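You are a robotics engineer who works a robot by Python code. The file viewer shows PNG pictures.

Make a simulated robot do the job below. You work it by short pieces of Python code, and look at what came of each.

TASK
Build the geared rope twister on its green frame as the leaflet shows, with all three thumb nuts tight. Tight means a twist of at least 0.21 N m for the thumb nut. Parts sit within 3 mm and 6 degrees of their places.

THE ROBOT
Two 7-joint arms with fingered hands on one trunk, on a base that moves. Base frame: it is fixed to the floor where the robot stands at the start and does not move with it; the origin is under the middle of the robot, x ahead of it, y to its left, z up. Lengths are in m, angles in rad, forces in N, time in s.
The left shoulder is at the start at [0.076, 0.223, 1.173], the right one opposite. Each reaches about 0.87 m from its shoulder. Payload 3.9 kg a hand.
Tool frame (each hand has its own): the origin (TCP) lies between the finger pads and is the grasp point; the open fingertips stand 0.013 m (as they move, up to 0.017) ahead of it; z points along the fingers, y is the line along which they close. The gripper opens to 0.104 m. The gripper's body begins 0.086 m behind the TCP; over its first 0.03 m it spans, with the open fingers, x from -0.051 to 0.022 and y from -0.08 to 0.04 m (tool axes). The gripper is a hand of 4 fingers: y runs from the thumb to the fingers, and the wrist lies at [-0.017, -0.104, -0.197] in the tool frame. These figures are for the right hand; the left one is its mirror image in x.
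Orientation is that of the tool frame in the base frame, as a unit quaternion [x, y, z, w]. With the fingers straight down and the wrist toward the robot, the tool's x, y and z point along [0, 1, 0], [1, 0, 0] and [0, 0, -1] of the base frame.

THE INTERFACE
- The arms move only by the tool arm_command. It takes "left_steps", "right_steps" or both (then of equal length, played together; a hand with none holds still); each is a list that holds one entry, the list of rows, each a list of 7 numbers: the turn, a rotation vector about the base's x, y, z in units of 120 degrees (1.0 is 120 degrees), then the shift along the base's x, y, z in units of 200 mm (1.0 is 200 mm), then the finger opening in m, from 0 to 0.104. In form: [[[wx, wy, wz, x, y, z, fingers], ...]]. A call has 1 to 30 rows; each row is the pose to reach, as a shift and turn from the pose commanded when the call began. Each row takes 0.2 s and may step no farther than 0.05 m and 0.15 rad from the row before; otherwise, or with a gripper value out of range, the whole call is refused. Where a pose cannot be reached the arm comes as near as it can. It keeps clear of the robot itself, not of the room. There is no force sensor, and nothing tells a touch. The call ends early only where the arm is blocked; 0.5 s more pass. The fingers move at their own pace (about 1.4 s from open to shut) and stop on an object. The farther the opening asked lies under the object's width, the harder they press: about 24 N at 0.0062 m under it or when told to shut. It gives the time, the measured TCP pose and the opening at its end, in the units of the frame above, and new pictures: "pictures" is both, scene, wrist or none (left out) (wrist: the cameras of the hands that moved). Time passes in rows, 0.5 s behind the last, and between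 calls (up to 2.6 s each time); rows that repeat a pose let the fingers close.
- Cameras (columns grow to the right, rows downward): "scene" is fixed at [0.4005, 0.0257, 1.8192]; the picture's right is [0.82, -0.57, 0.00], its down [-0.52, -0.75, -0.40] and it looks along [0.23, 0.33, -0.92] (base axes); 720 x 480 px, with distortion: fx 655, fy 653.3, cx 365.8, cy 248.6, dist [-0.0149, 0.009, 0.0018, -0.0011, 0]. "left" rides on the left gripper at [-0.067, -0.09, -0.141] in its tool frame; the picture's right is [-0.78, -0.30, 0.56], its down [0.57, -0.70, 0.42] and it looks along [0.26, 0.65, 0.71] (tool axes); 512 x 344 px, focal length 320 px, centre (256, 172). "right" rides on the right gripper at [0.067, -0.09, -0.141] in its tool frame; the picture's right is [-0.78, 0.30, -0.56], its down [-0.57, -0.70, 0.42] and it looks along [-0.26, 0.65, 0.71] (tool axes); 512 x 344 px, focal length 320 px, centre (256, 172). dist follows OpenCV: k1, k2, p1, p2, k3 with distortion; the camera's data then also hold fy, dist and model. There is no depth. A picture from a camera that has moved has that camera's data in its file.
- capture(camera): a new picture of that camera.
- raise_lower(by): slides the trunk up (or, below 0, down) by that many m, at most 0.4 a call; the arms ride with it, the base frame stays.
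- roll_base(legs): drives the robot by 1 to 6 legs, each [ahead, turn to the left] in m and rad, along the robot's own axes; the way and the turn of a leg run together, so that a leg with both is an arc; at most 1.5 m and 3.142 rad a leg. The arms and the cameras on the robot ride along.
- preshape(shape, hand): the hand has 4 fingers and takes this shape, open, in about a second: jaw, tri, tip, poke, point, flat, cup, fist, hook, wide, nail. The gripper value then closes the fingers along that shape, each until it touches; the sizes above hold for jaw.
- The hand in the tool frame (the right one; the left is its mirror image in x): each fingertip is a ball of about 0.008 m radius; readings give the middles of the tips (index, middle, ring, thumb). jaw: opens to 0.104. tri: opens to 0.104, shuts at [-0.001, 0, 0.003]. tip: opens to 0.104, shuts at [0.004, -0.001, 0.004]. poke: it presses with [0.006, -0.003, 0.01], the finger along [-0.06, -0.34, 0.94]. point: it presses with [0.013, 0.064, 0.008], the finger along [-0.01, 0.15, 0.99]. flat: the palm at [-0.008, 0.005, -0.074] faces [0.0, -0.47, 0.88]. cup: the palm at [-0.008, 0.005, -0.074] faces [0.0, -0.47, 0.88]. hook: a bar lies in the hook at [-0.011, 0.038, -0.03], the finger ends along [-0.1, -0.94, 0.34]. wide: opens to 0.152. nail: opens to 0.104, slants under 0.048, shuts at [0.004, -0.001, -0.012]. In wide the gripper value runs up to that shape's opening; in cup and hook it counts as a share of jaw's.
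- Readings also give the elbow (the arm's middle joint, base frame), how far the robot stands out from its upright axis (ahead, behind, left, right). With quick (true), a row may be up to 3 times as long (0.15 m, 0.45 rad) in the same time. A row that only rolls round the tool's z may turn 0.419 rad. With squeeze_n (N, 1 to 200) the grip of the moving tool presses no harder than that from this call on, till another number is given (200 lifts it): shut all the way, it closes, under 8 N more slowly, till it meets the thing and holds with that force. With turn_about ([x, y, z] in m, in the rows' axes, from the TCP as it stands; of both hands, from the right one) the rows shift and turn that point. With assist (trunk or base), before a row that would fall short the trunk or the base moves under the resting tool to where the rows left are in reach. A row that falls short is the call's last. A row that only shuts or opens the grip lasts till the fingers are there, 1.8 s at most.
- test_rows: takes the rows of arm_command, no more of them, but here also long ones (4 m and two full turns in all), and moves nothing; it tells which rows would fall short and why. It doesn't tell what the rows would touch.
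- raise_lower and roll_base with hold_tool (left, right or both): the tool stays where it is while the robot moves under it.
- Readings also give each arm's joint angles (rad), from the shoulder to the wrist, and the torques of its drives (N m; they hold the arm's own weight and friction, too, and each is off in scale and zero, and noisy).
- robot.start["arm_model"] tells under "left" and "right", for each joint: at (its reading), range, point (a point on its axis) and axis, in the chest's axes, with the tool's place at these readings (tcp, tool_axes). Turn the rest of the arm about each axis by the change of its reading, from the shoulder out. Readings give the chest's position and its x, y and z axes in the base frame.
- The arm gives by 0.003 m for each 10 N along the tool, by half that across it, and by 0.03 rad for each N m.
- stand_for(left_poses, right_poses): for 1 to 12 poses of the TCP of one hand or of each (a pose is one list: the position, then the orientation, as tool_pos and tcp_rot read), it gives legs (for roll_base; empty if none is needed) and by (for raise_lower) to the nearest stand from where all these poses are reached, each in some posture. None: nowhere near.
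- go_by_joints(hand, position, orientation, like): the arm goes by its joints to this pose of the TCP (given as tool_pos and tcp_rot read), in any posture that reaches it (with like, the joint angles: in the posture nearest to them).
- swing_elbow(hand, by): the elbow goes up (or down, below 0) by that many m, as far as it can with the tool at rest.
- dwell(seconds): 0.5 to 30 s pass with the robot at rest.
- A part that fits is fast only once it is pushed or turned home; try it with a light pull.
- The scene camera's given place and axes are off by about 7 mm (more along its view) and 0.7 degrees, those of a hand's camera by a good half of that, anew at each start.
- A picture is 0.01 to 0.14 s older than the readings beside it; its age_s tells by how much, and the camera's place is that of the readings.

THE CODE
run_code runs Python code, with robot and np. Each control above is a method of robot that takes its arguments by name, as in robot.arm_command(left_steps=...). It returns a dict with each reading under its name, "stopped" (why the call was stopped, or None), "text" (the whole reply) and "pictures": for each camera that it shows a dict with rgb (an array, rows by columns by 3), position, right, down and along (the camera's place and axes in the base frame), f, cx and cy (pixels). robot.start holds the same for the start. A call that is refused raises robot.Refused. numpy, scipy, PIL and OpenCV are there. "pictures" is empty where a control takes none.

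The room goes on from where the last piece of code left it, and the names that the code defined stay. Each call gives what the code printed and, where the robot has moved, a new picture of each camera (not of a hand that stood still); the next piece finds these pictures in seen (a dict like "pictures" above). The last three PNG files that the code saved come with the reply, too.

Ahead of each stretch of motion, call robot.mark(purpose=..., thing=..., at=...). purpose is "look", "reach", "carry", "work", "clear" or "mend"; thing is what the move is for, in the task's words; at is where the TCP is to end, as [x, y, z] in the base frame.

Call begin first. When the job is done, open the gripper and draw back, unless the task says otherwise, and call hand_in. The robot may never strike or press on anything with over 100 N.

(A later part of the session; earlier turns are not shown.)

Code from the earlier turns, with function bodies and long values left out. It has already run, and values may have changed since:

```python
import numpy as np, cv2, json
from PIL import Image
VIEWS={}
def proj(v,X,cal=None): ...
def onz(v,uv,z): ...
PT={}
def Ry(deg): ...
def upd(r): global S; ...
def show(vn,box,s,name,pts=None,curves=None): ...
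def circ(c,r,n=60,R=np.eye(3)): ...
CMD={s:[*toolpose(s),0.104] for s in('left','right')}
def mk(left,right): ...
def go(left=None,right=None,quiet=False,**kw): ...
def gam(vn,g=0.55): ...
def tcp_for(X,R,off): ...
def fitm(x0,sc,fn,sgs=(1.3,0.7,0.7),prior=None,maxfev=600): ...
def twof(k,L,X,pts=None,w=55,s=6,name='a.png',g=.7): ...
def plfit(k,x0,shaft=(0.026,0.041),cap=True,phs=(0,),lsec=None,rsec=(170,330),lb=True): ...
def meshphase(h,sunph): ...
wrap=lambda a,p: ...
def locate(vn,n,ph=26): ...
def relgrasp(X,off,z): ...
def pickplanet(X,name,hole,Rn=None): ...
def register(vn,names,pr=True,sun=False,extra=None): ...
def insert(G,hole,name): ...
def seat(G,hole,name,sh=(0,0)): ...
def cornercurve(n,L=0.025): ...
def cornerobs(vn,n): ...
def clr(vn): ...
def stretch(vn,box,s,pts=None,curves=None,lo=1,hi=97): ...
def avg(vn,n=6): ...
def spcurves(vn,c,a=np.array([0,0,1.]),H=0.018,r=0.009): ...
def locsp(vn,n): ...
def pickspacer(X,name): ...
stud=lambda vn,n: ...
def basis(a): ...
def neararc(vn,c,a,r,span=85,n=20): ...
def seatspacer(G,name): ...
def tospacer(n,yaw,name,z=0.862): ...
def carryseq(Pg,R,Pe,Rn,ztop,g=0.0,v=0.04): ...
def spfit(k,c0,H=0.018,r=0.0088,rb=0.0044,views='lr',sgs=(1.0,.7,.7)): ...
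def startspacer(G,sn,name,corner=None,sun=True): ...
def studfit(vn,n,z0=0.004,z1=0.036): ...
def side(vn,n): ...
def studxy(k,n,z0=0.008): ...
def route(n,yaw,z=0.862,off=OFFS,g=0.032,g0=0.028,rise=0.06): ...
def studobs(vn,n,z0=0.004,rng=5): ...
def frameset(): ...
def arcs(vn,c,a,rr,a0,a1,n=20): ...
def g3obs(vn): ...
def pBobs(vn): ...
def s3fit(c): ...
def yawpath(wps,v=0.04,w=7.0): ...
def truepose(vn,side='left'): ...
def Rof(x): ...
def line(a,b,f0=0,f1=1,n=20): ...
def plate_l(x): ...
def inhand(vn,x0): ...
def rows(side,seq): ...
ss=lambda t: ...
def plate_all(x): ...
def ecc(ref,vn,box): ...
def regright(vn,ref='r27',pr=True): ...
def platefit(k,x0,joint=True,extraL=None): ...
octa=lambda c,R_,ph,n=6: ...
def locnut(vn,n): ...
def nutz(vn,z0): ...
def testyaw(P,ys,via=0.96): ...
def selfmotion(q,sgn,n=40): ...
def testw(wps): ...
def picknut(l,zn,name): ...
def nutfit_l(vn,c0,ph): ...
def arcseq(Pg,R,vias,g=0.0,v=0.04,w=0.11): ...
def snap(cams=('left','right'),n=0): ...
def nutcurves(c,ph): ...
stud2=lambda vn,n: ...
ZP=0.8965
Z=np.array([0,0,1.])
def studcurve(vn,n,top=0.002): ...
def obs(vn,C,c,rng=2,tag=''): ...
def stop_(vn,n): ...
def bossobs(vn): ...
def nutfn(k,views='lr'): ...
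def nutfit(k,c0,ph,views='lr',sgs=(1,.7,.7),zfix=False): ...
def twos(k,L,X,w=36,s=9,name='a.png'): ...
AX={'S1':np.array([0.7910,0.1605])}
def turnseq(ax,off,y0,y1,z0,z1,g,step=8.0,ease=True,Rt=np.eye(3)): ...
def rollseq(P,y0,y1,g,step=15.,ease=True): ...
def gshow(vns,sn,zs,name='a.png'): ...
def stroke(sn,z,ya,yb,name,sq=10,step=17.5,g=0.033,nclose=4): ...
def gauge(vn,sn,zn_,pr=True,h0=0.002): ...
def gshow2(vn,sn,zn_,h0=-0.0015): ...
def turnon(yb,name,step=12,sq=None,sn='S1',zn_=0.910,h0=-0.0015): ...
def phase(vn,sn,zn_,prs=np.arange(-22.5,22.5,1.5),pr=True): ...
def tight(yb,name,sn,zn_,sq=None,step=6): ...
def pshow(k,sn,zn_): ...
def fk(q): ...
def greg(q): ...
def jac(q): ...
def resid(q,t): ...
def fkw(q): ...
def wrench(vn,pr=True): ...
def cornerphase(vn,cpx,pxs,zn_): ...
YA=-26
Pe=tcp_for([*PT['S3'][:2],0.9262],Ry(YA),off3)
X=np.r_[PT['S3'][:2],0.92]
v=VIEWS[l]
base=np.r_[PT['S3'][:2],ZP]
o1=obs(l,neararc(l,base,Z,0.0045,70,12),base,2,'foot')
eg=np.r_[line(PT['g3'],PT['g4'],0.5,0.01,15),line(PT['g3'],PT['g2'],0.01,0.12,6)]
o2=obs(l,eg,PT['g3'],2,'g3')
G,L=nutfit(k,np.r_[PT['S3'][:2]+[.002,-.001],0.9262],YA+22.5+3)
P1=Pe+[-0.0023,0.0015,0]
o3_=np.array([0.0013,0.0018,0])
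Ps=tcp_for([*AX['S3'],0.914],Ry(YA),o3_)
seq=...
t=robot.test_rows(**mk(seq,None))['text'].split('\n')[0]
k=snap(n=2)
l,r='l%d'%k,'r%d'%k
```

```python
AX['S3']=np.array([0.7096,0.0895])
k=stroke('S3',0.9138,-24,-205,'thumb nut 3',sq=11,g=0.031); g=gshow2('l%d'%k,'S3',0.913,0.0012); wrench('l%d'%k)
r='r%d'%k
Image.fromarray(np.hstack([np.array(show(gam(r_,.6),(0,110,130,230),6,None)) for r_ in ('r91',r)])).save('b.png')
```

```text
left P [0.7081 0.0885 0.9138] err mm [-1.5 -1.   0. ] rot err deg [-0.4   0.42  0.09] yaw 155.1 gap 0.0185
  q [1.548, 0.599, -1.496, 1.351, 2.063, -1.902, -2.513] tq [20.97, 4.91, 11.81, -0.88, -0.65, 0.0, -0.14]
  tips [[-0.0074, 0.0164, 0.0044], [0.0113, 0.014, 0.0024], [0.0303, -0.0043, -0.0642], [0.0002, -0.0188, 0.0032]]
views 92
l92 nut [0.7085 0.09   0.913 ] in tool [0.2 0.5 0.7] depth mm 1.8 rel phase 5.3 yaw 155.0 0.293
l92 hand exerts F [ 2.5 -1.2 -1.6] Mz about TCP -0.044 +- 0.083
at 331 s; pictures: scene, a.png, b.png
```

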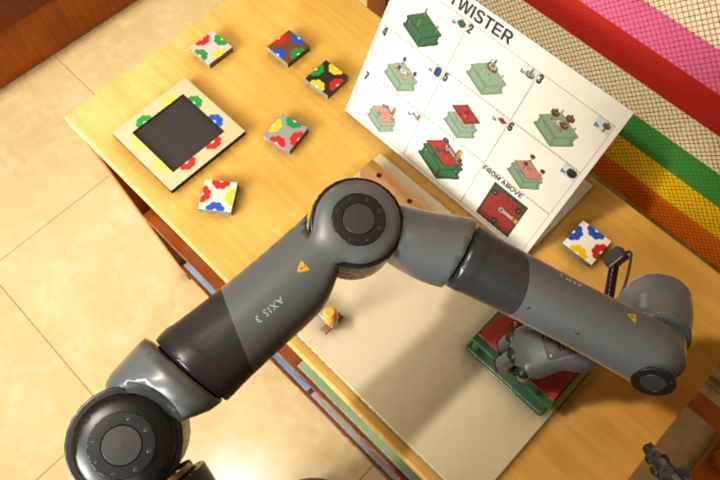

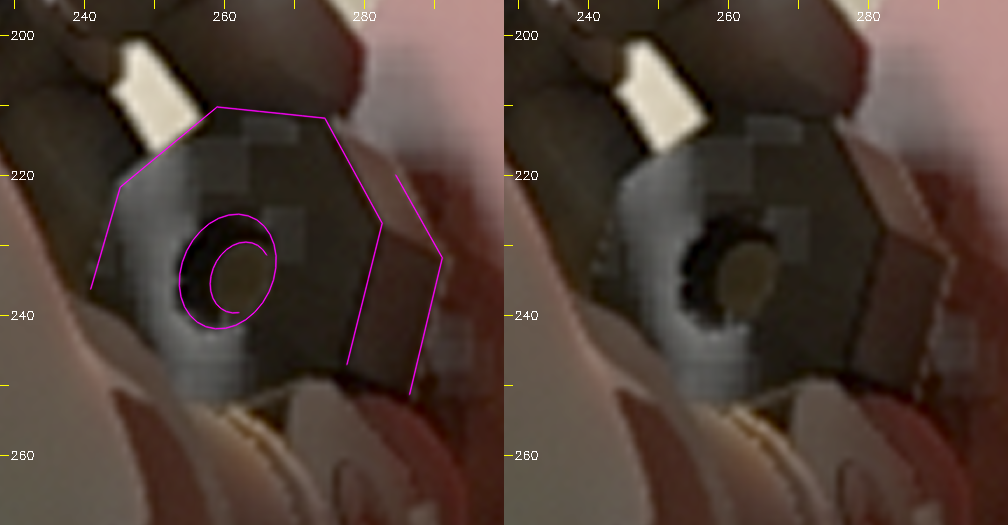

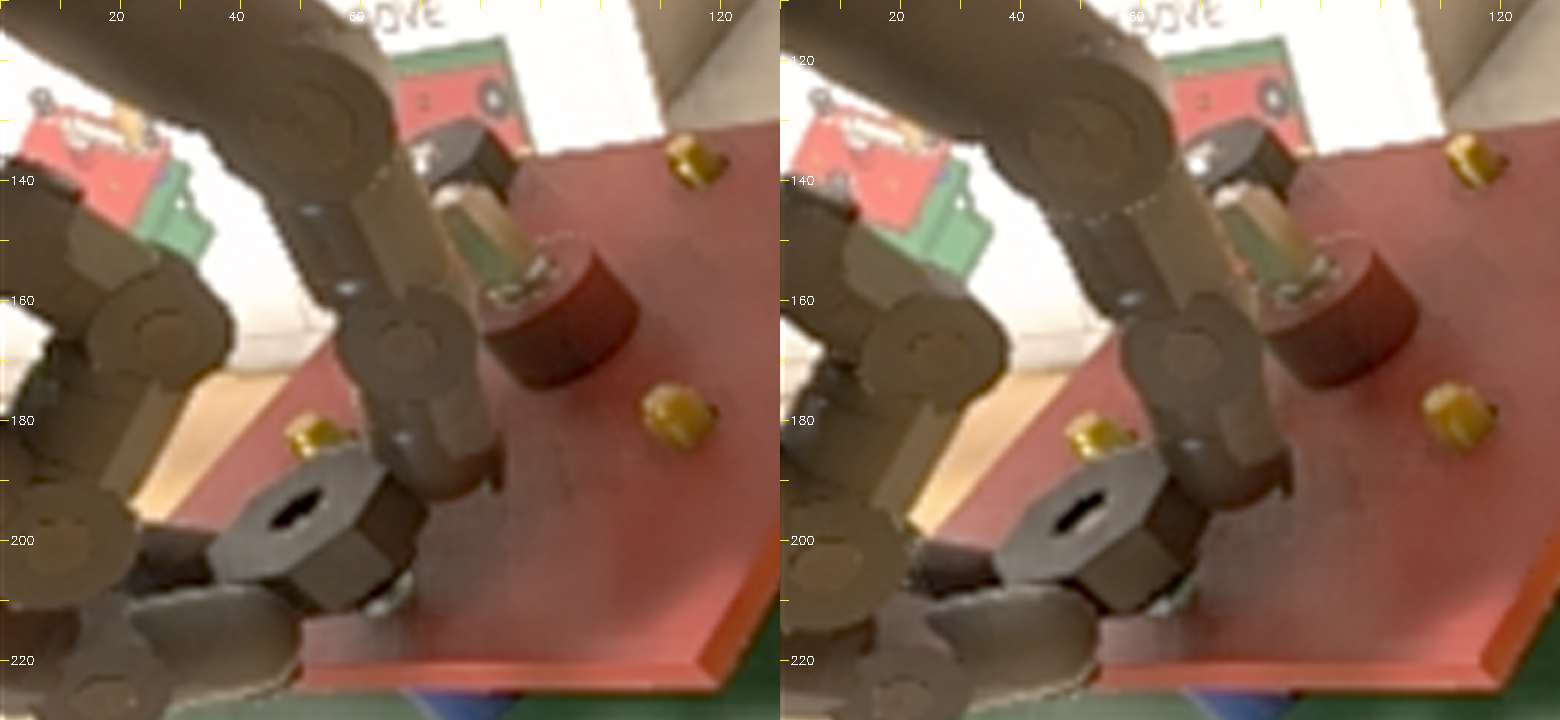

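```python
for z,zn_,h0 in ((0.9133,0.9124,0.001),(0.9127,0.9117,0.0002),(0.9123,0.911,-0.0005)):
    k=stroke('S3',z,-24,-205,'thumb nut 3',sq=11,g=0.031); g=gshow2('l%d'%k,'S3',zn_,h0); wrench('l%d'%k)
    if abs(g['p'])>14 or np.linalg.norm(np.array(S['left_tool_pos'])-CMD['left'][0])>0.004: print('check'); break
Image.fromarray(np.hstack([np.array(show(gam(r_,.6),(0,110,130,230),6,None)) for r_ in ('r92','r%d'%k)])).save('b.png')
```

```text
left P [0.7102 0.0877 0.9131] err mm [ 0.6 -1.8 -0.2] rot err deg [-0.22  0.13 -0.07] yaw 154.9 gap 0.0179
  q [1.548, 0.595, -1.503, 1.351, 2.059, -1.895, -2.515] tq [21.25, 6.8, 11.35, -0.95, -0.78, -0.48, -0.02]
  tips [[-0.0091, 0.0181, 0.0036], [0.0105, 0.0146, 0.0038], [0.0303, -0.0043, -0.0642], [0.0002, -0.0188, 0.0032]]
views 93
l93 nut [0.7092 0.0884 0.9124] in tool [0.3 1.5 0.8] depth mm 1.0 rel phase 4.6 yaw 154.9 0.321
l93 hand exerts F [ 1.8  1.3 -0.1] Mz about TCP -0.015 +- 0.083
left P [0.7085 0.0896 0.9128] err mm [-1.1  0.1  0.1] rot err deg [-0.34  0.33 -0.16] yaw 154.8 gap 0.0167
  q [1.55, 0.599, -1.501, 1.353, 2.063, -1.902, -2.515] tq [19.96, 5.21, 11.69, -0.96, -0.45, -0.56, -0.07]
  tips [[-0.0079, 0.0174, 0.0048], [0.0105, 0.0146, 0.0038], [0.0297, -0.0049, -0.0652], [0.0005, -0.0189, 0.0028]]
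views 94
l94 nut [0.7077 0.0891 0.9117] in tool [1.2 1.1 0.9] depth mm 0.3 rel phase -3.4 yaw 154.8 0.327
l94 hand exerts F [ 0.8  0.6 -1.4] Mz about TCP -0.025 +- 0.083
left P [0.7086 0.09   0.9125] err mm [-1.   0.5  0.2] rot err deg [-0.1  -0.06 -0.  ] yaw 155.0 gap 0.0204
  q [1.583, 0.602, -1.541, 1.358, 2.093, -1.878, -2.524] tq [20.66, 7.04, 11.52, -1.31, -0.88, -0.52, -0.06]
  tips [[-0.0085, 0.0174, 0.0036], [0.0105, 0.0146, 0.0038], [0.0298, -0.0044, -0.0631], [0.0018, -0.0205, 0.002]]
views 95
l95 nut [0.7078 0.0885 0.911 ] in tool [1.9 1.4 2. ] depth mm -0.6 rel phase 5.7 yaw 154.9 0.313
l95 hand exerts F [ 2.2  1.8 -0.8] Mz about TCP -0.066 +- 0.083
at 355 s; pictures: scene, a.png, b.png
```

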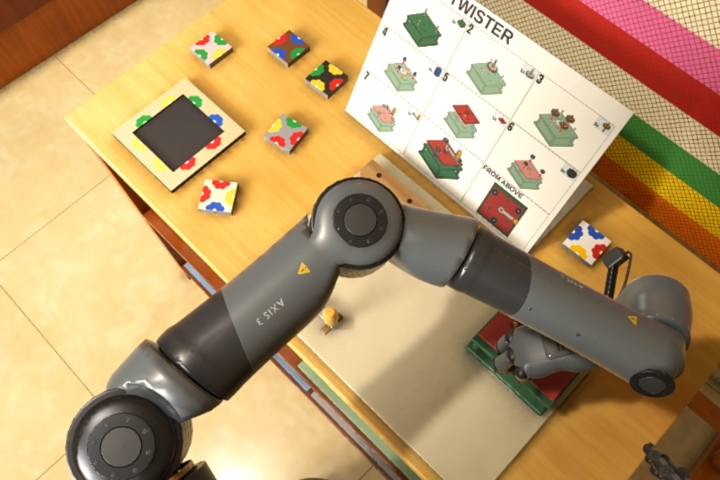

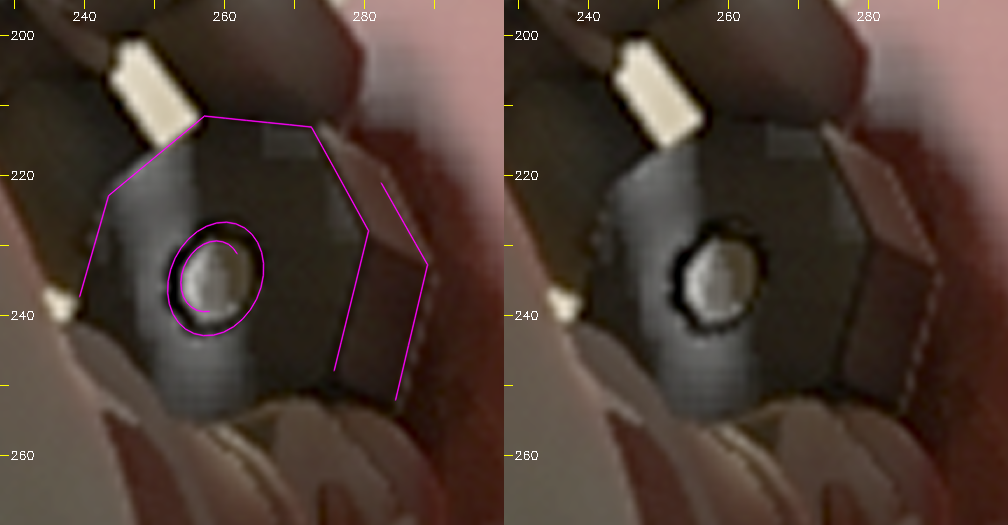

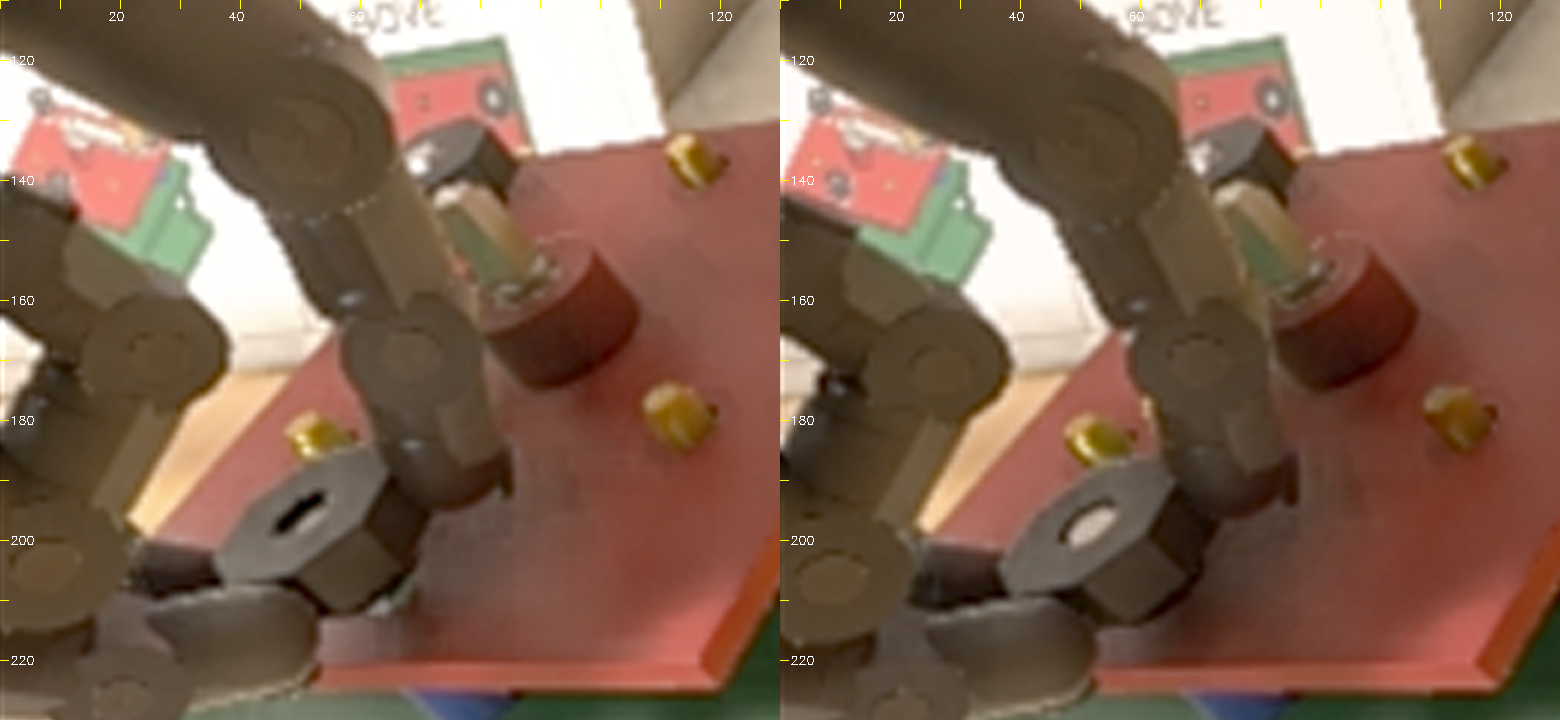

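```python
for z,zn_,h0 in ((0.912,0.9103,-0.001),(0.912,0.9098,-0.0016),(0.912,0.9093,-0.0022)):
    k=stroke('S3',z,-24,-205,'thumb nut 3',sq=12,g=0.031); g=gshow2('l%d'%k,'S3',zn_,h0); w_=wrench('l%d'%k)
    if abs(g['p'])>13 or w_[3]<-0.17 or np.linalg.norm(np.array(S['left_tool_pos'])-CMD['left'][0])>0.004: print('check'); break
g=phase('l%d'%k,'S3',0.9093)
Image.fromarray(np.hstack([np.array(show(gam(r_,.6),(0,110,130,230),6,None)) for r_ in ('r95','r%d'%k)])).save('b.png')
```

```text
left P [0.7097 0.0892 0.9115] err mm [ 0.1 -0.3 -0.5] rot err deg [ 0.07  0.32 -0.07] yaw 154.9 gap 0.0183
  q [1.564, 0.592, -1.532, 1.342, 2.077, -1.883, -2.525] tq [20.79, 7.69, 11.04, -1.16, -0.63, -1.43, 0.03]
  tips [[-0.0081, 0.018, 0.0047], [0.0107, 0.0162, 0.0039], [0.0306, -0.0036, -0.0648], [0.0005, -0.0184, 0.0033]]
views 96
l96 nut [0.7087 0.0895 0.9103] in tool [1.1 2.1 1.5] depth mm -1.3 rel phase 2.3 yaw 154.9 0.307
l96 hand exerts F [-0.3  4.3  1.5] Mz about TCP -0.082 +- 0.083
left P [0.7092 0.0906 0.9127] err mm [-0.4  1.1  0.7] rot err deg [-0.16  0.04 -0.  ] yaw 155.0 gap 0.0184
  q [1.58, 0.599, -1.541, 1.354, 2.089, -1.876, -2.525] tq [21.3, 6.65, 11.05, -1.2, -0.75, -0.88, 0.02]
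  tips [[-0.0077, 0.0168, 0.0036], [0.0107, 0.0158, 0.0047], [0.0296, -0.0054, -0.0636], [-0.0007, -0.0189, 0.0031]]
views 97
l97 nut [0.7088 0.089  0.9098] in tool [1.  1.1 3.4] depth mm -2.0 rel phase 5.0 yaw 154.9 0.314
l97 hand exerts F [1.  2.3 0.4] Mz about TCP -0.017 +- 0.083
left P [0.7095 0.0904 0.9125] err mm [-0.1  0.9  0.5] rot err deg [0.   0.   0.09] yaw 155.1 gap 0.0167
  q [1.571, 0.6, -1.525, 1.354, 2.08, -1.887, -2.519] tq [22.43, 7.34, 10.99, -1.44, -0.95, -1.34, -0.03]
  tips [[-0.0077, 0.0168, 0.0036], [0.0111, 0.0154, 0.0033], [0.0299, -0.0039, -0.0647], [-0.0007, -0.0189, 0.0031]]
views 98
l98 nut [0.7086 0.0888 0.9093] in tool [1.2 1.5 3.6] depth mm -2.0 rel phase 4.0 yaw 155.0 0.315
l98 hand exerts F [1.3 3.5 2.7] Mz about TCP -0.161 +- 0.083
l98 c [0.7089 0.0888] rel 3.1 abs 23.2 r 14.2 s 0.269 [(np.float64(2.9), np.float64(0.265)), (np.float64(-10.2), np.float64(0.26))]
at 381 s; pictures: scene, left, a.png, b.png
```

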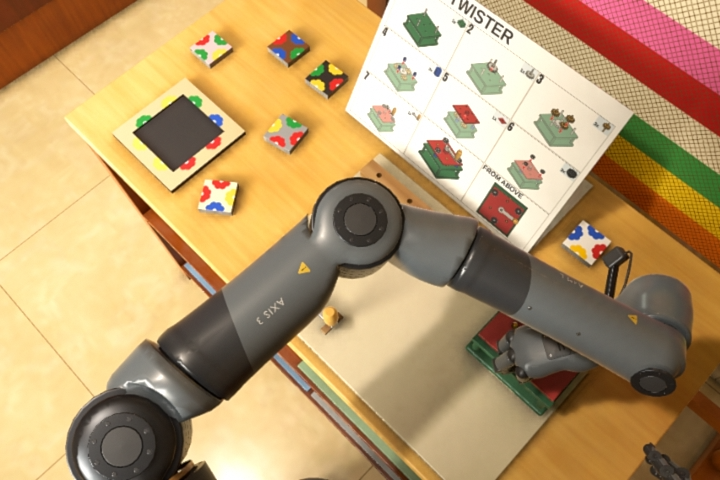

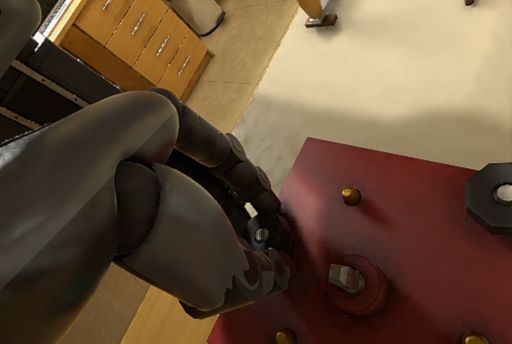

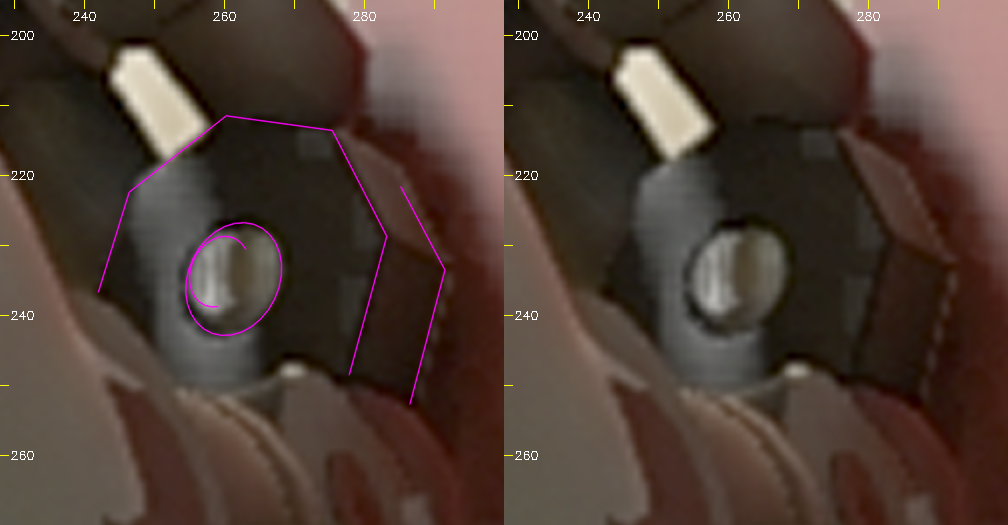

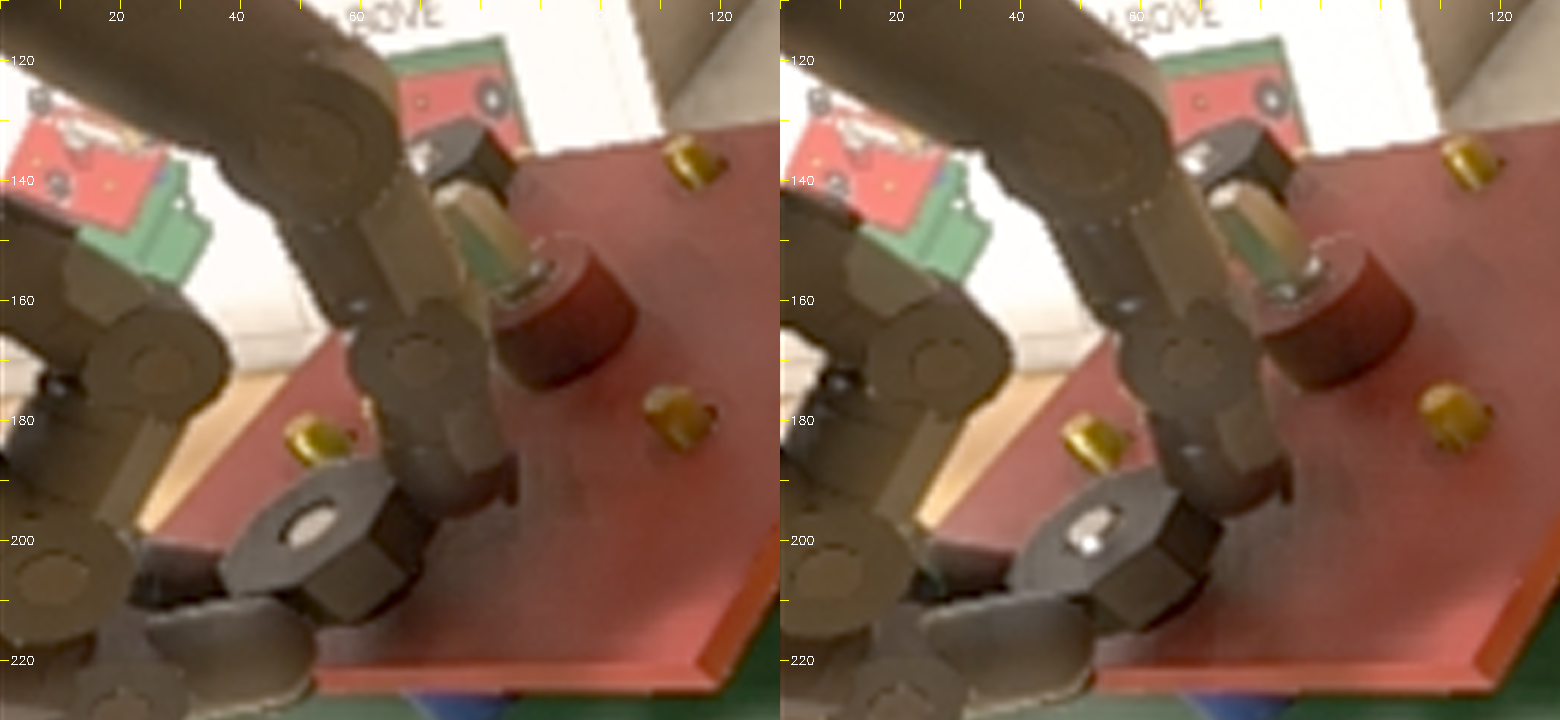

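```python
AX['S3']=np.array([0.7089,0.0893])
k=stroke('S3',0.9118,-24,-89,'thumb nut 3',sq=30,step=9,g=0.031); g=pshow(k,'S3',0.9092); wrench('l%d'%k)
print(np.round(resid(S['left_joint angles'],S['left_joint torques']),2))
```

```text
left P [0.7105 0.0906 0.9134] err mm [1.6 1.3 1.6] rot err deg [ 0.   -0.23  0.38] yaw -88.6 gap 0.0187
  q [1.585, 1.171, -1.665, 1.887, 2.218, -0.733, -0.855] tq [18.2, 2.76, 15.1, -0.9, -0.05, 1.43, -0.15]
  tips [[-0.008, 0.0174, 0.0035], [0.0111, 0.0154, 0.0033], [0.0299, -0.0039, -0.0647], [-0.0006, -0.018, 0.0031]]
views 99
l99 c [0.7109 0.0881] rel 5.0 abs 6.4 r 14.1 s 0.217 [(np.float64(10.4), np.float64(0.214)), (np.float64(11.7), np.float64(0.211))]
l99 hand exerts F [ 2.8 -4.1 -3.5] Mz about TCP -0.035 +- 0.085
[-1.74 -2.19  1.47 -0.47  0.35  0.54 -0.1 ]
at 389 s; pictures: scene, left, a.png
```

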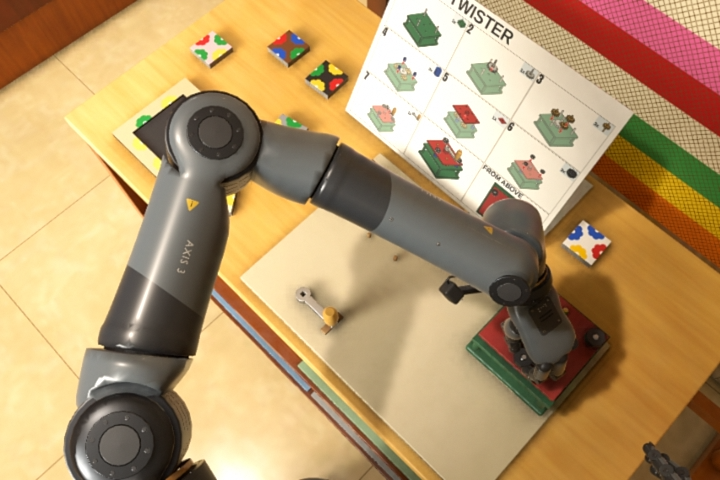

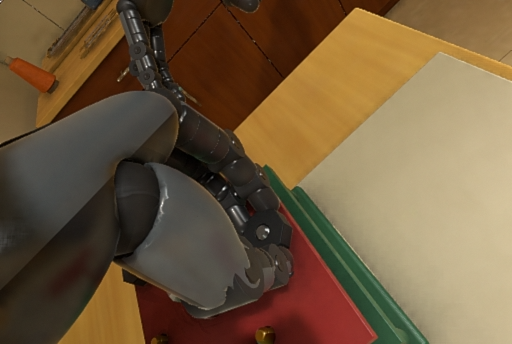

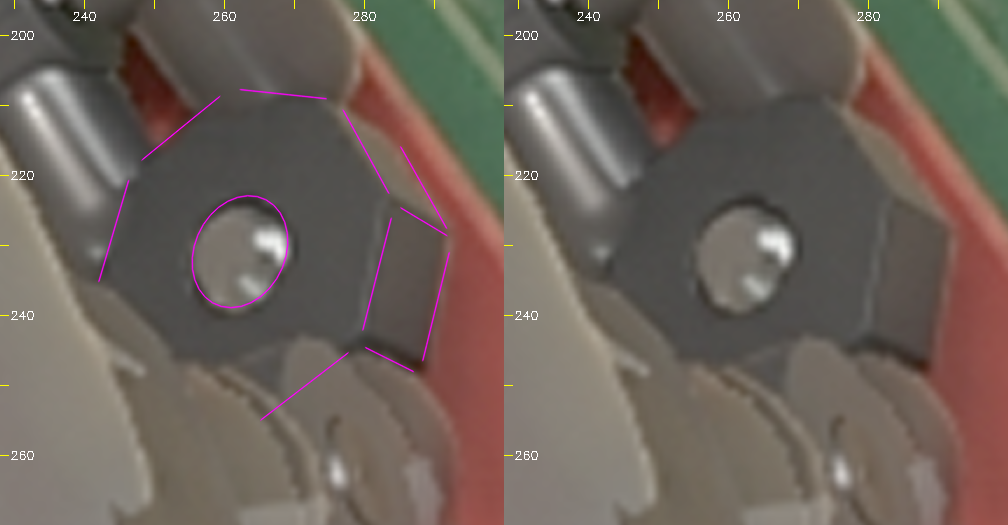

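```python
k,g=tight(-119,'thumb nut 3','S3',0.9092,step=7); wrench('l%d'%k)
print(np.round(resid(S['left_joint angles'],S['left_joint torques']),2))
```

```text
left P [0.7114 0.0899 0.9114] err mm [ 2.5  0.6 -0.4] rot err deg [-0.   -0.47  0.51] yaw -118.5 gap 0.0189
  q [1.485, 1.007, -1.496, 1.627, 2.335, -1.154, -1.377] tq [18.38, 3.13, 13.34, 0.06, 0.42, -0.47, -0.23]
  tips [[-0.008, 0.0174, 0.0035], [0.0111, 0.0154, 0.0033], [0.0299, -0.0039, -0.0647], [-0.0021, -0.017, 0.0032]]
views 100
l100 c [0.7093 0.0883] rel 12.3 abs 28.9 r 13.8 s 0.232 [(np.float64(17.4), np.float64(0.229)), (np.float64(5.0), np.float64(0.228))]
l100 hand exerts F [-2.2 -0.2 -1.7] Mz about TCP -0.314 +- 0.082
[-1.66 -2.41 -0.7   0.4   0.54 -0.94 -0.18]
at 390 s; pictures: scene, left, a.png
```

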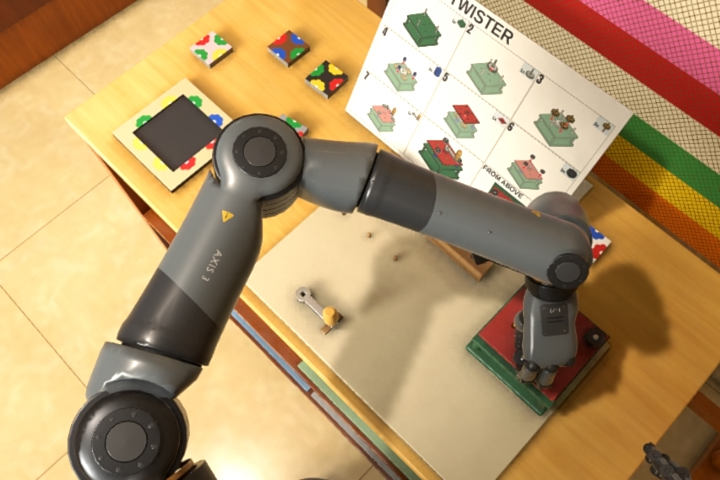

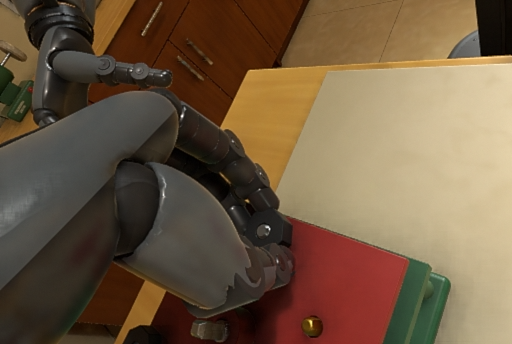

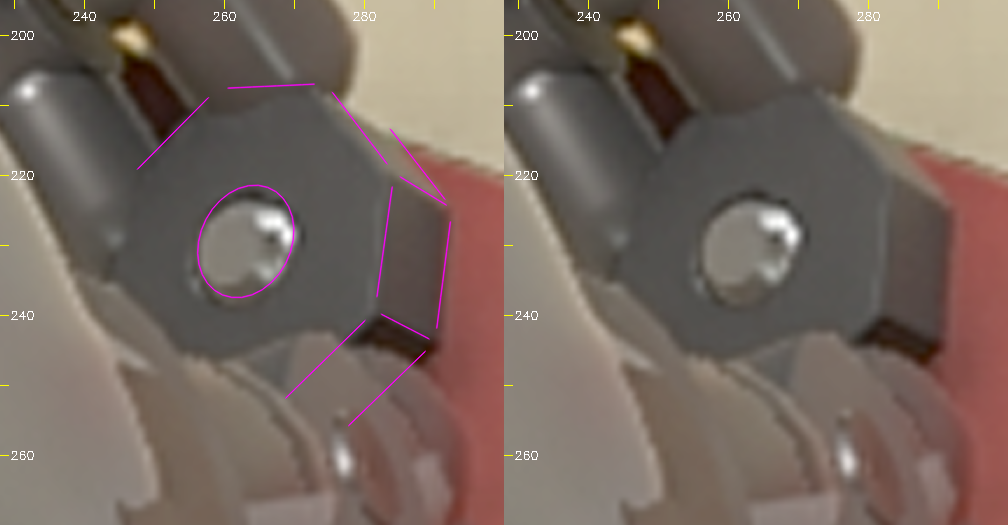

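```python
P=CMD['left'][0].copy(); Pn=P+[-0.0008,-0.0003,0]
seq=[(P+(Pn-P)*t,Ry(-119-24*t),0.0) for t in (0.12,0.36,0.62,0.86,1.0)]
robot.mark(purpose='work',thing='thumb nut 3',at=Pn.tolist())
go(seq); k=snap(n=3); g=pshow(k,'S3',0.9092); wrench('l%d'%k)
print(np.round(resid(S['left_joint angles'],S['left_joint torques']),2))
```

```text
left P [0.7098 0.091  0.9128] err mm [1.7 2.  1. ] rot err deg [-0.1   0.05  1.05] yaw -142.0 gap 0.0189
  q [1.485, 0.855, -1.468, 1.45, 2.335, -1.445, -1.707] tq [20.2, 3.81, 12.67, 0.3, 0.46, -0.29, -0.31]
  tips [[-0.0074, 0.0169, 0.0032], [0.0113, 0.0166, 0.0035], [0.0299, -0.0039, -0.0647], [-0.0021, -0.017, 0.0032]]
views 101
l101 c [0.709  0.0876] rel -17.5 abs 20.5 r 13.9 s 0.267 [(np.float64(14.8), np.float64(0.249)), (np.float64(16.5), np.float64(0.248))]
l101 hand exerts F [-1.6 -0.9 -0.8] Mz about TCP -0.352 +- 0.083
[-0.21 -1.8  -0.89  0.59  0.49 -0.45 -0.25]
at 392 s; pictures: scene, left, a.png
```

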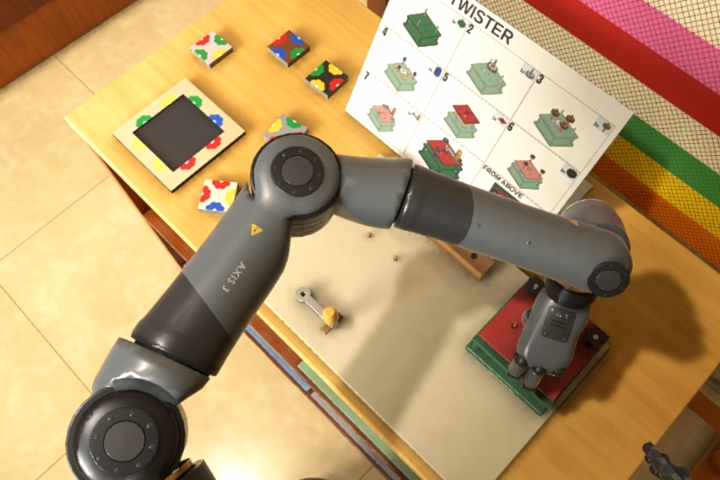

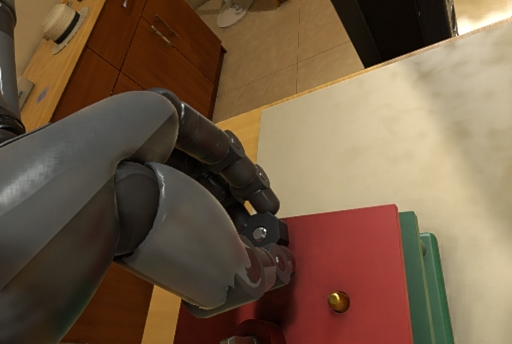

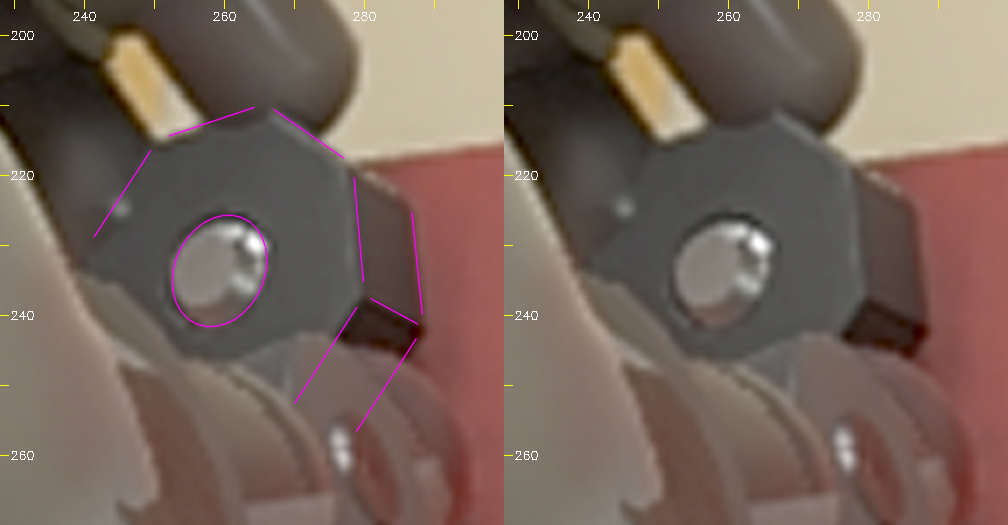

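```python
k,g=tight(-153,'thumb nut 3','S3',0.9092,step=5); wrench('l%d'%k)
print(np.round(resid(S['left_joint angles'],S['left_joint torques']),2))
```

```text
left P [0.7106 0.0881 0.9122] err mm [ 2.5 -0.9  0.4] rot err deg [-0.32 -0.08  0.48] yaw -152.5 gap 0.0179
  q [1.484, 0.794, -1.447, 1.393, 2.3, -1.555, -1.841] tq [19.99, 4.81, 11.86, 0.05, 0.53, -1.5, -0.15]
  tips [[-0.0075, 0.0192, 0.003], [0.011, 0.0139, 0.0036], [0.0299, -0.0039, -0.0647], [0.0043, -0.0162, 0.002]]
views 102
l102 c [0.7092 0.0887] rel -10.0 abs 17.5 r 13.7 s 0.274 [(np.float64(-10.0), np.float64(0.274)), (np.float64(-5.7), np.float64(0.272))]
l102 hand exerts F [-4.1  2.8  1.5] Mz about TCP -0.363 +- 0.082
[-0.56 -0.77 -1.27  0.33  0.56 -1.55 -0.1 ]
at 393 s; pictures: scene, left, a.png
```

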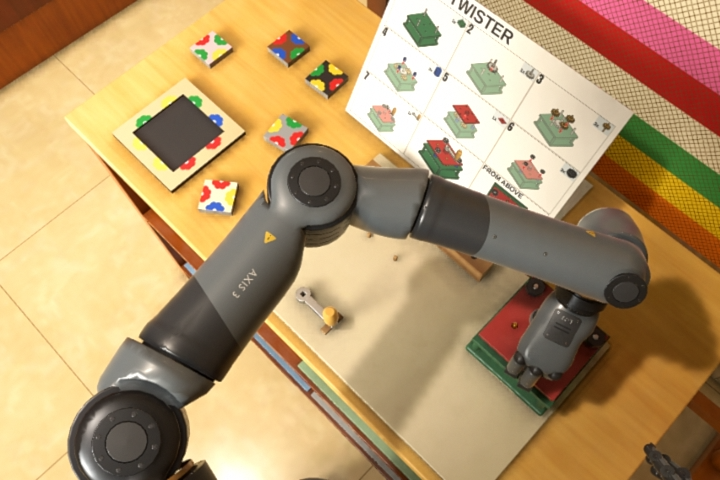

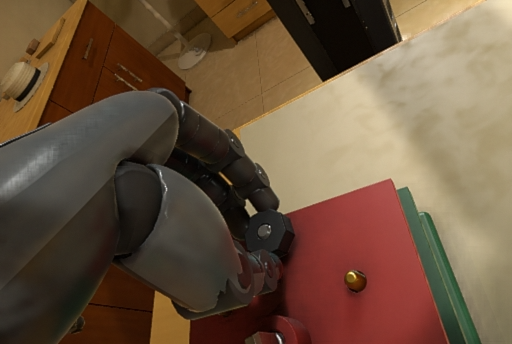

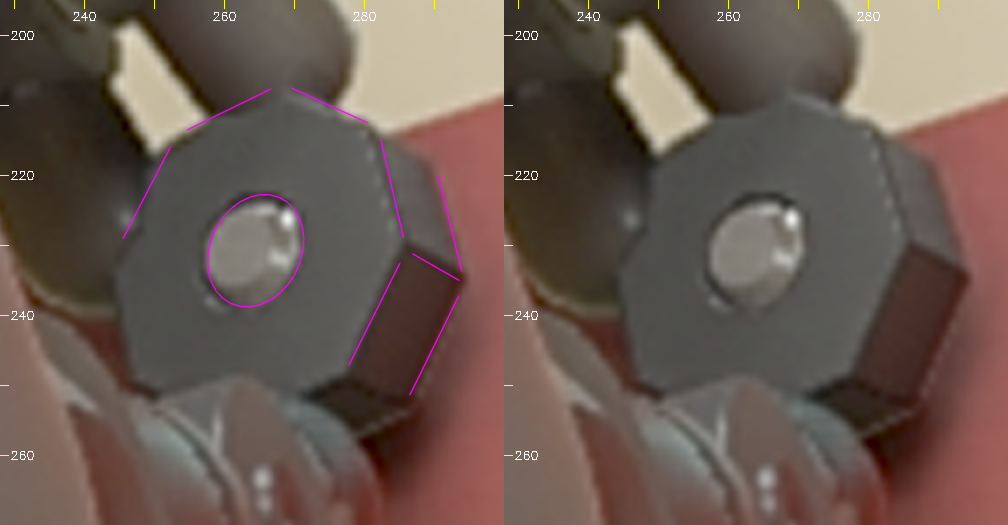

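```python
ims=[]
for vn in ('l69','l76','l83','l85','l86','l91'):
    u=proj(VIEWS[vn],np.r_[PT['sun'][:2],0.92]).astype(int); print(vn,u)
    y0=min(u[1]-30,344-60)
    ims.append(np.array(show(gam(vn,.6),(u[0]-30,y0,u[0]+30,y0+60),8,None)))
Image.fromarray(np.vstack([np.hstack(ims[:3]),np.hstack(ims[3:])])).save('a.png')
Image.fromarray(np.hstack([np.array(show(gam('l72',.8),(335,0,455,175),5,None)),np.array(show(gam('l73',.8),(325,0,445,175),5,None))])).save('b.png')
```

```text
l69 [317 121]
l76 [369 161]
l83 [384 260]
l85 [363 318]
l86 [371 299]
l91 [342 275]
at 393 s; pictures: a.png, b.png
```

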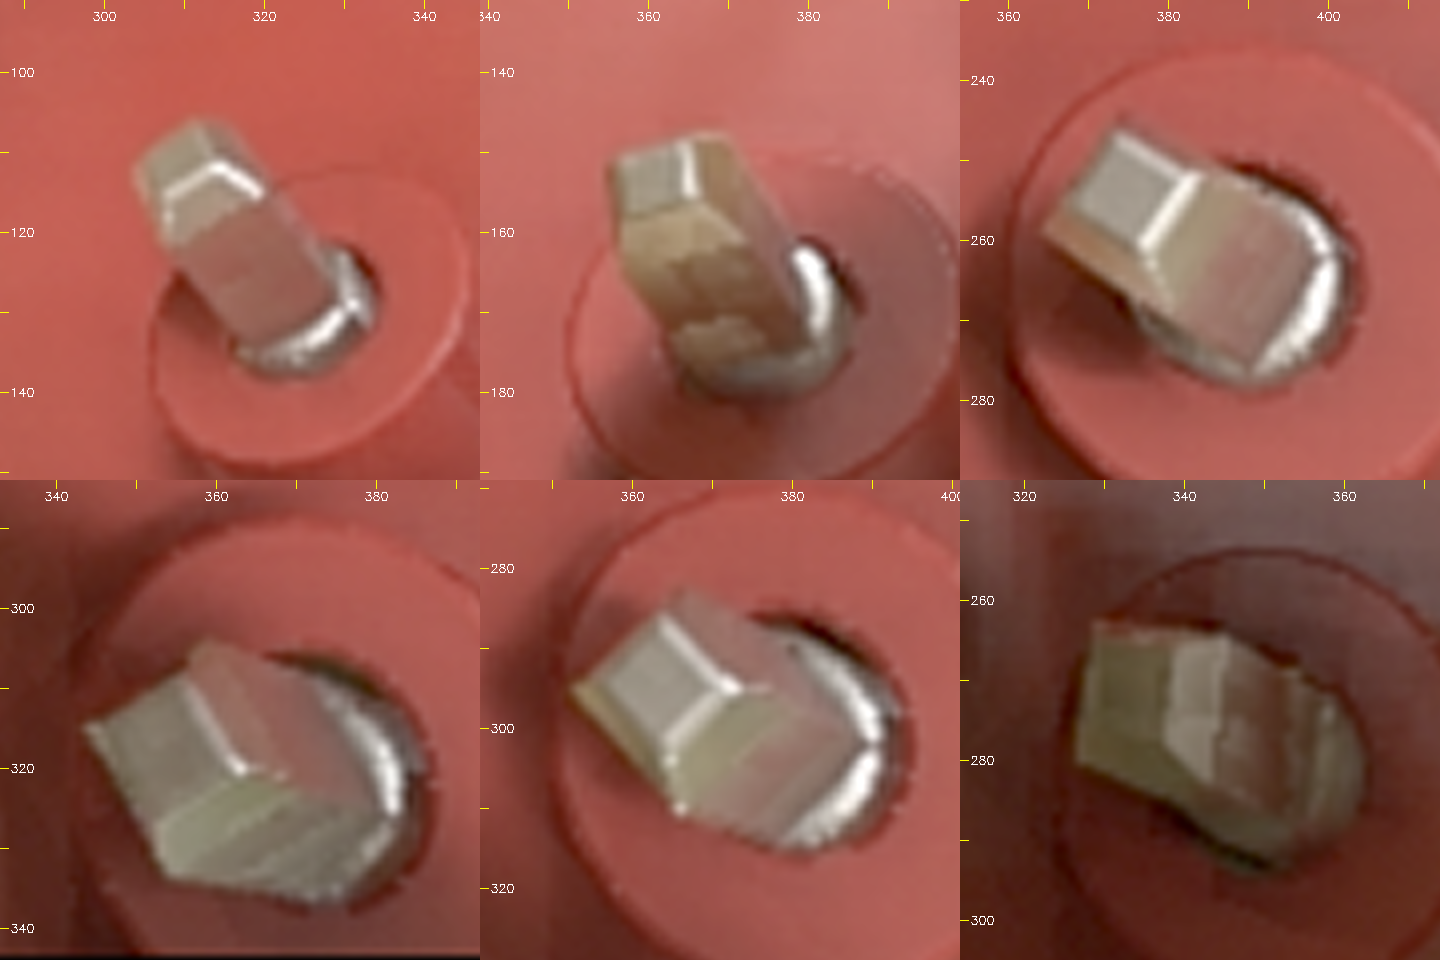

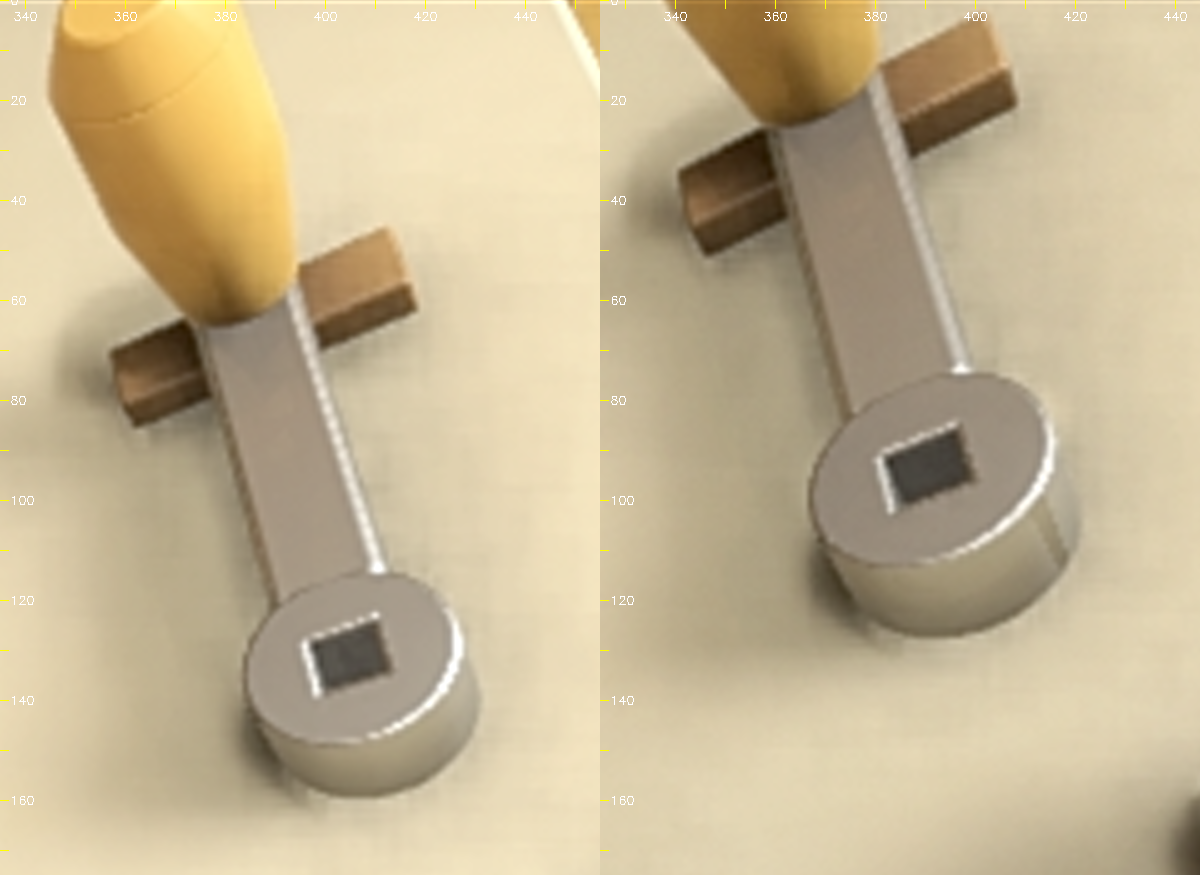

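```python
def sqv(c,a,ph): return np.array([c+a*np.sqrt(2)*np.array([np.cos(t),np.sin(t),0]) for t in np.radians(ph+45+90*np.arange(4))])
def sqc(c,a,ph,n=6):
    V=sqv(np.array(c),a,ph); return np.concatenate([line(V[i],V[(i+1)%4],0,1,n)[:-1] for i in range(4)]+[V[:1]])
top={'l86':[(363.5,286),(372.8,295),(364.3,302.3),(355,293.5)],'l83':[(374,246.5),(383,252.5),(377.3,260.8),(367.8,255)],'l76':[(357,151.5),(364.3,149),(365.2,155.5),(357.5,158)],'l85':[(355.5,308.5),(363,320.3),(353.5,326.5),(346,315)]}
low={'l86':[(367.3,283),(365.7,310),(352.3,295)],'l83':[(364.3,259),(380.3,269)],'l85':[(358,304),(353.5,333.5),(343.5,315)]}
for D_,zz in ((top,0.929),(low,0.925)):
  for vn,pp in D_.items():
    P=np.array([onz(VIEWS[vn],np.array(p,float),zz) for p in pp]); E=np.diff(np.r_[P,P[:1]],axis=0)
    print(vn,zz,np.round(P.mean(0),4),np.round(np.degrees(np.arctan2(E[:,1],E[:,0]))%90,1),np.round(np.linalg.norm(E,axis=1)*1000,1))
# crank
for vn,hole,arm in (('l72',[(396,128.3),(411,123),(413.5,134.5),(398.5,139.5)],[((390.5,119),(376,67)),((410.5,113),(393.3,58))]),('l73',[(381,91.5),(397,85),(400.3,96),(383.7,102.7)],[((375.5,81),(360,27)),((397.5,73),(379.3,17))])):
    P=np.array([onz(VIEWS[vn],np.array(p,float),0.8235) for p in hole]); E=np.diff(np.r_[P,P[:1]],axis=0)
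    print(vn,np.round(P.mean(0),4),np.round(np.degrees(np.arctan2(E[:,1],E[:,0]))%90,1),np.round(np.linalg.norm(E,axis=1)*1000,1))
    for a,b in arm:
        a,b=[onz(VIEWS[vn],np.array(p,float),0.8215) for p in (a,b)]; d=b-a; print('  arm edge',np.round(a,4),round(np.degrees(np.arctan2(d[1],d[0])),1))
```

```text
l86 0.929 [0.763  0.0998 0.929 ] [30.5 23.2 32.6 23.6] [4.3 3.9 4.2 4.1]
l83 0.929 [0.7637 0.0998 0.929 ] [25.9 26.4 29.5 24.8] [3.8 3.6 3.9 3.9]
l76 0.929 [0.7639 0.0998 0.929 ] [30.5 26.3 30.  24. ] [3.3 3.4 3.5 3.4]
l85 0.929 [0.7632 0.1008 0.929 ] [30.1 28.6 32.3 29.2] [4.4 4.  4.3 4.2]
l86 0.925 [0.765  0.0993 0.925 ] [67.6 27.8 21. ] [9.3 6.8 7.2]
l83 0.925 [0.7672 0.1011 0.925 ] [29.6 29.6] [6.8 6.8]
l85 0.925 [0.7657 0.1003 0.925 ] [74.3 27.2 31.6] [10.   6.8  6.8]
l72 [0.5152 0.3698 0.8235] [12.4  7.7 12.3  9.2] [8.6 8.3 8.4 8.3]
  arm edge [0.5236 0.3577 0.8215] -78.3
  arm edge [0.512  0.3562 0.8215] -78.7
l73 [0.5154 0.3719 0.8235] [11.8 11.2 12.9 10.4] [8.1 7.6 8.2 7.8]
  arm edge [0.5236 0.3592 0.8215] -77.6
  arm edge [0.5122 0.3577 0.8215] -78.2
at 393 s; pictures: none, as the robot has not moved
```

```python
CK=np.array([0.5153,0.3710]); SU=np.array([0.7634,0.1001])
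testw([((0.708,0.089,0.96),-153),((0.6,0.25,0.96),-160),((*CK,0.92),-168.3),((*CK,0.8245),-168.3),((*CK,0.92),-168.3),((0.64,0.25,0.98),-160),((*SU,0.97),-152),((*SU,0.926),-152),((*SU,0.926),-169),((*SU,0.98),-169)])
def hubfn(z):
    L=[]
    for vn,o in (('l72',z[5:7]),('l73',-z[5:7])):
        c=np.r_[z[:2]+o,z[2]]
        L+=[(vn,circ(c,z[3],40),2),(vn,neararc(vn,c-[0,0,z[4]],Z,z[3],70,20),1)]
    return L
z,s=fitm(np.r_[CK,0.8235,0.012,0.013,0,-0.001],[.0005,.0005,1e-6,.0003,.001,.0005,.0005],hubfn,sgs=(1.5,1,.7),maxfev=500); print(z,s)
L=hubfn(z)
Image.fromarray(np.hstack([np.array(show(gam(vn,.8),box,8,None,None,[C for v_,C,_ in L if v_==vn])) for vn,box in (('l72',(375,100,440,165)),('l73',(360,65,425,130)))])).save('a.png')
for vn in ('l34','l38'):
    print(vn,proj(VIEWS[vn],np.r_[CK,0.8235]))
```

```text
every row is in reach
[ 0.5154  0.3709  0.8235  0.0122  0.0133 -0.0001 -0.001 ] 0.29592027309892016
l34 [320.3398 175.7599]
l38 [532.3281  52.0887]
at 393 s; pictures: scene, a.png
```

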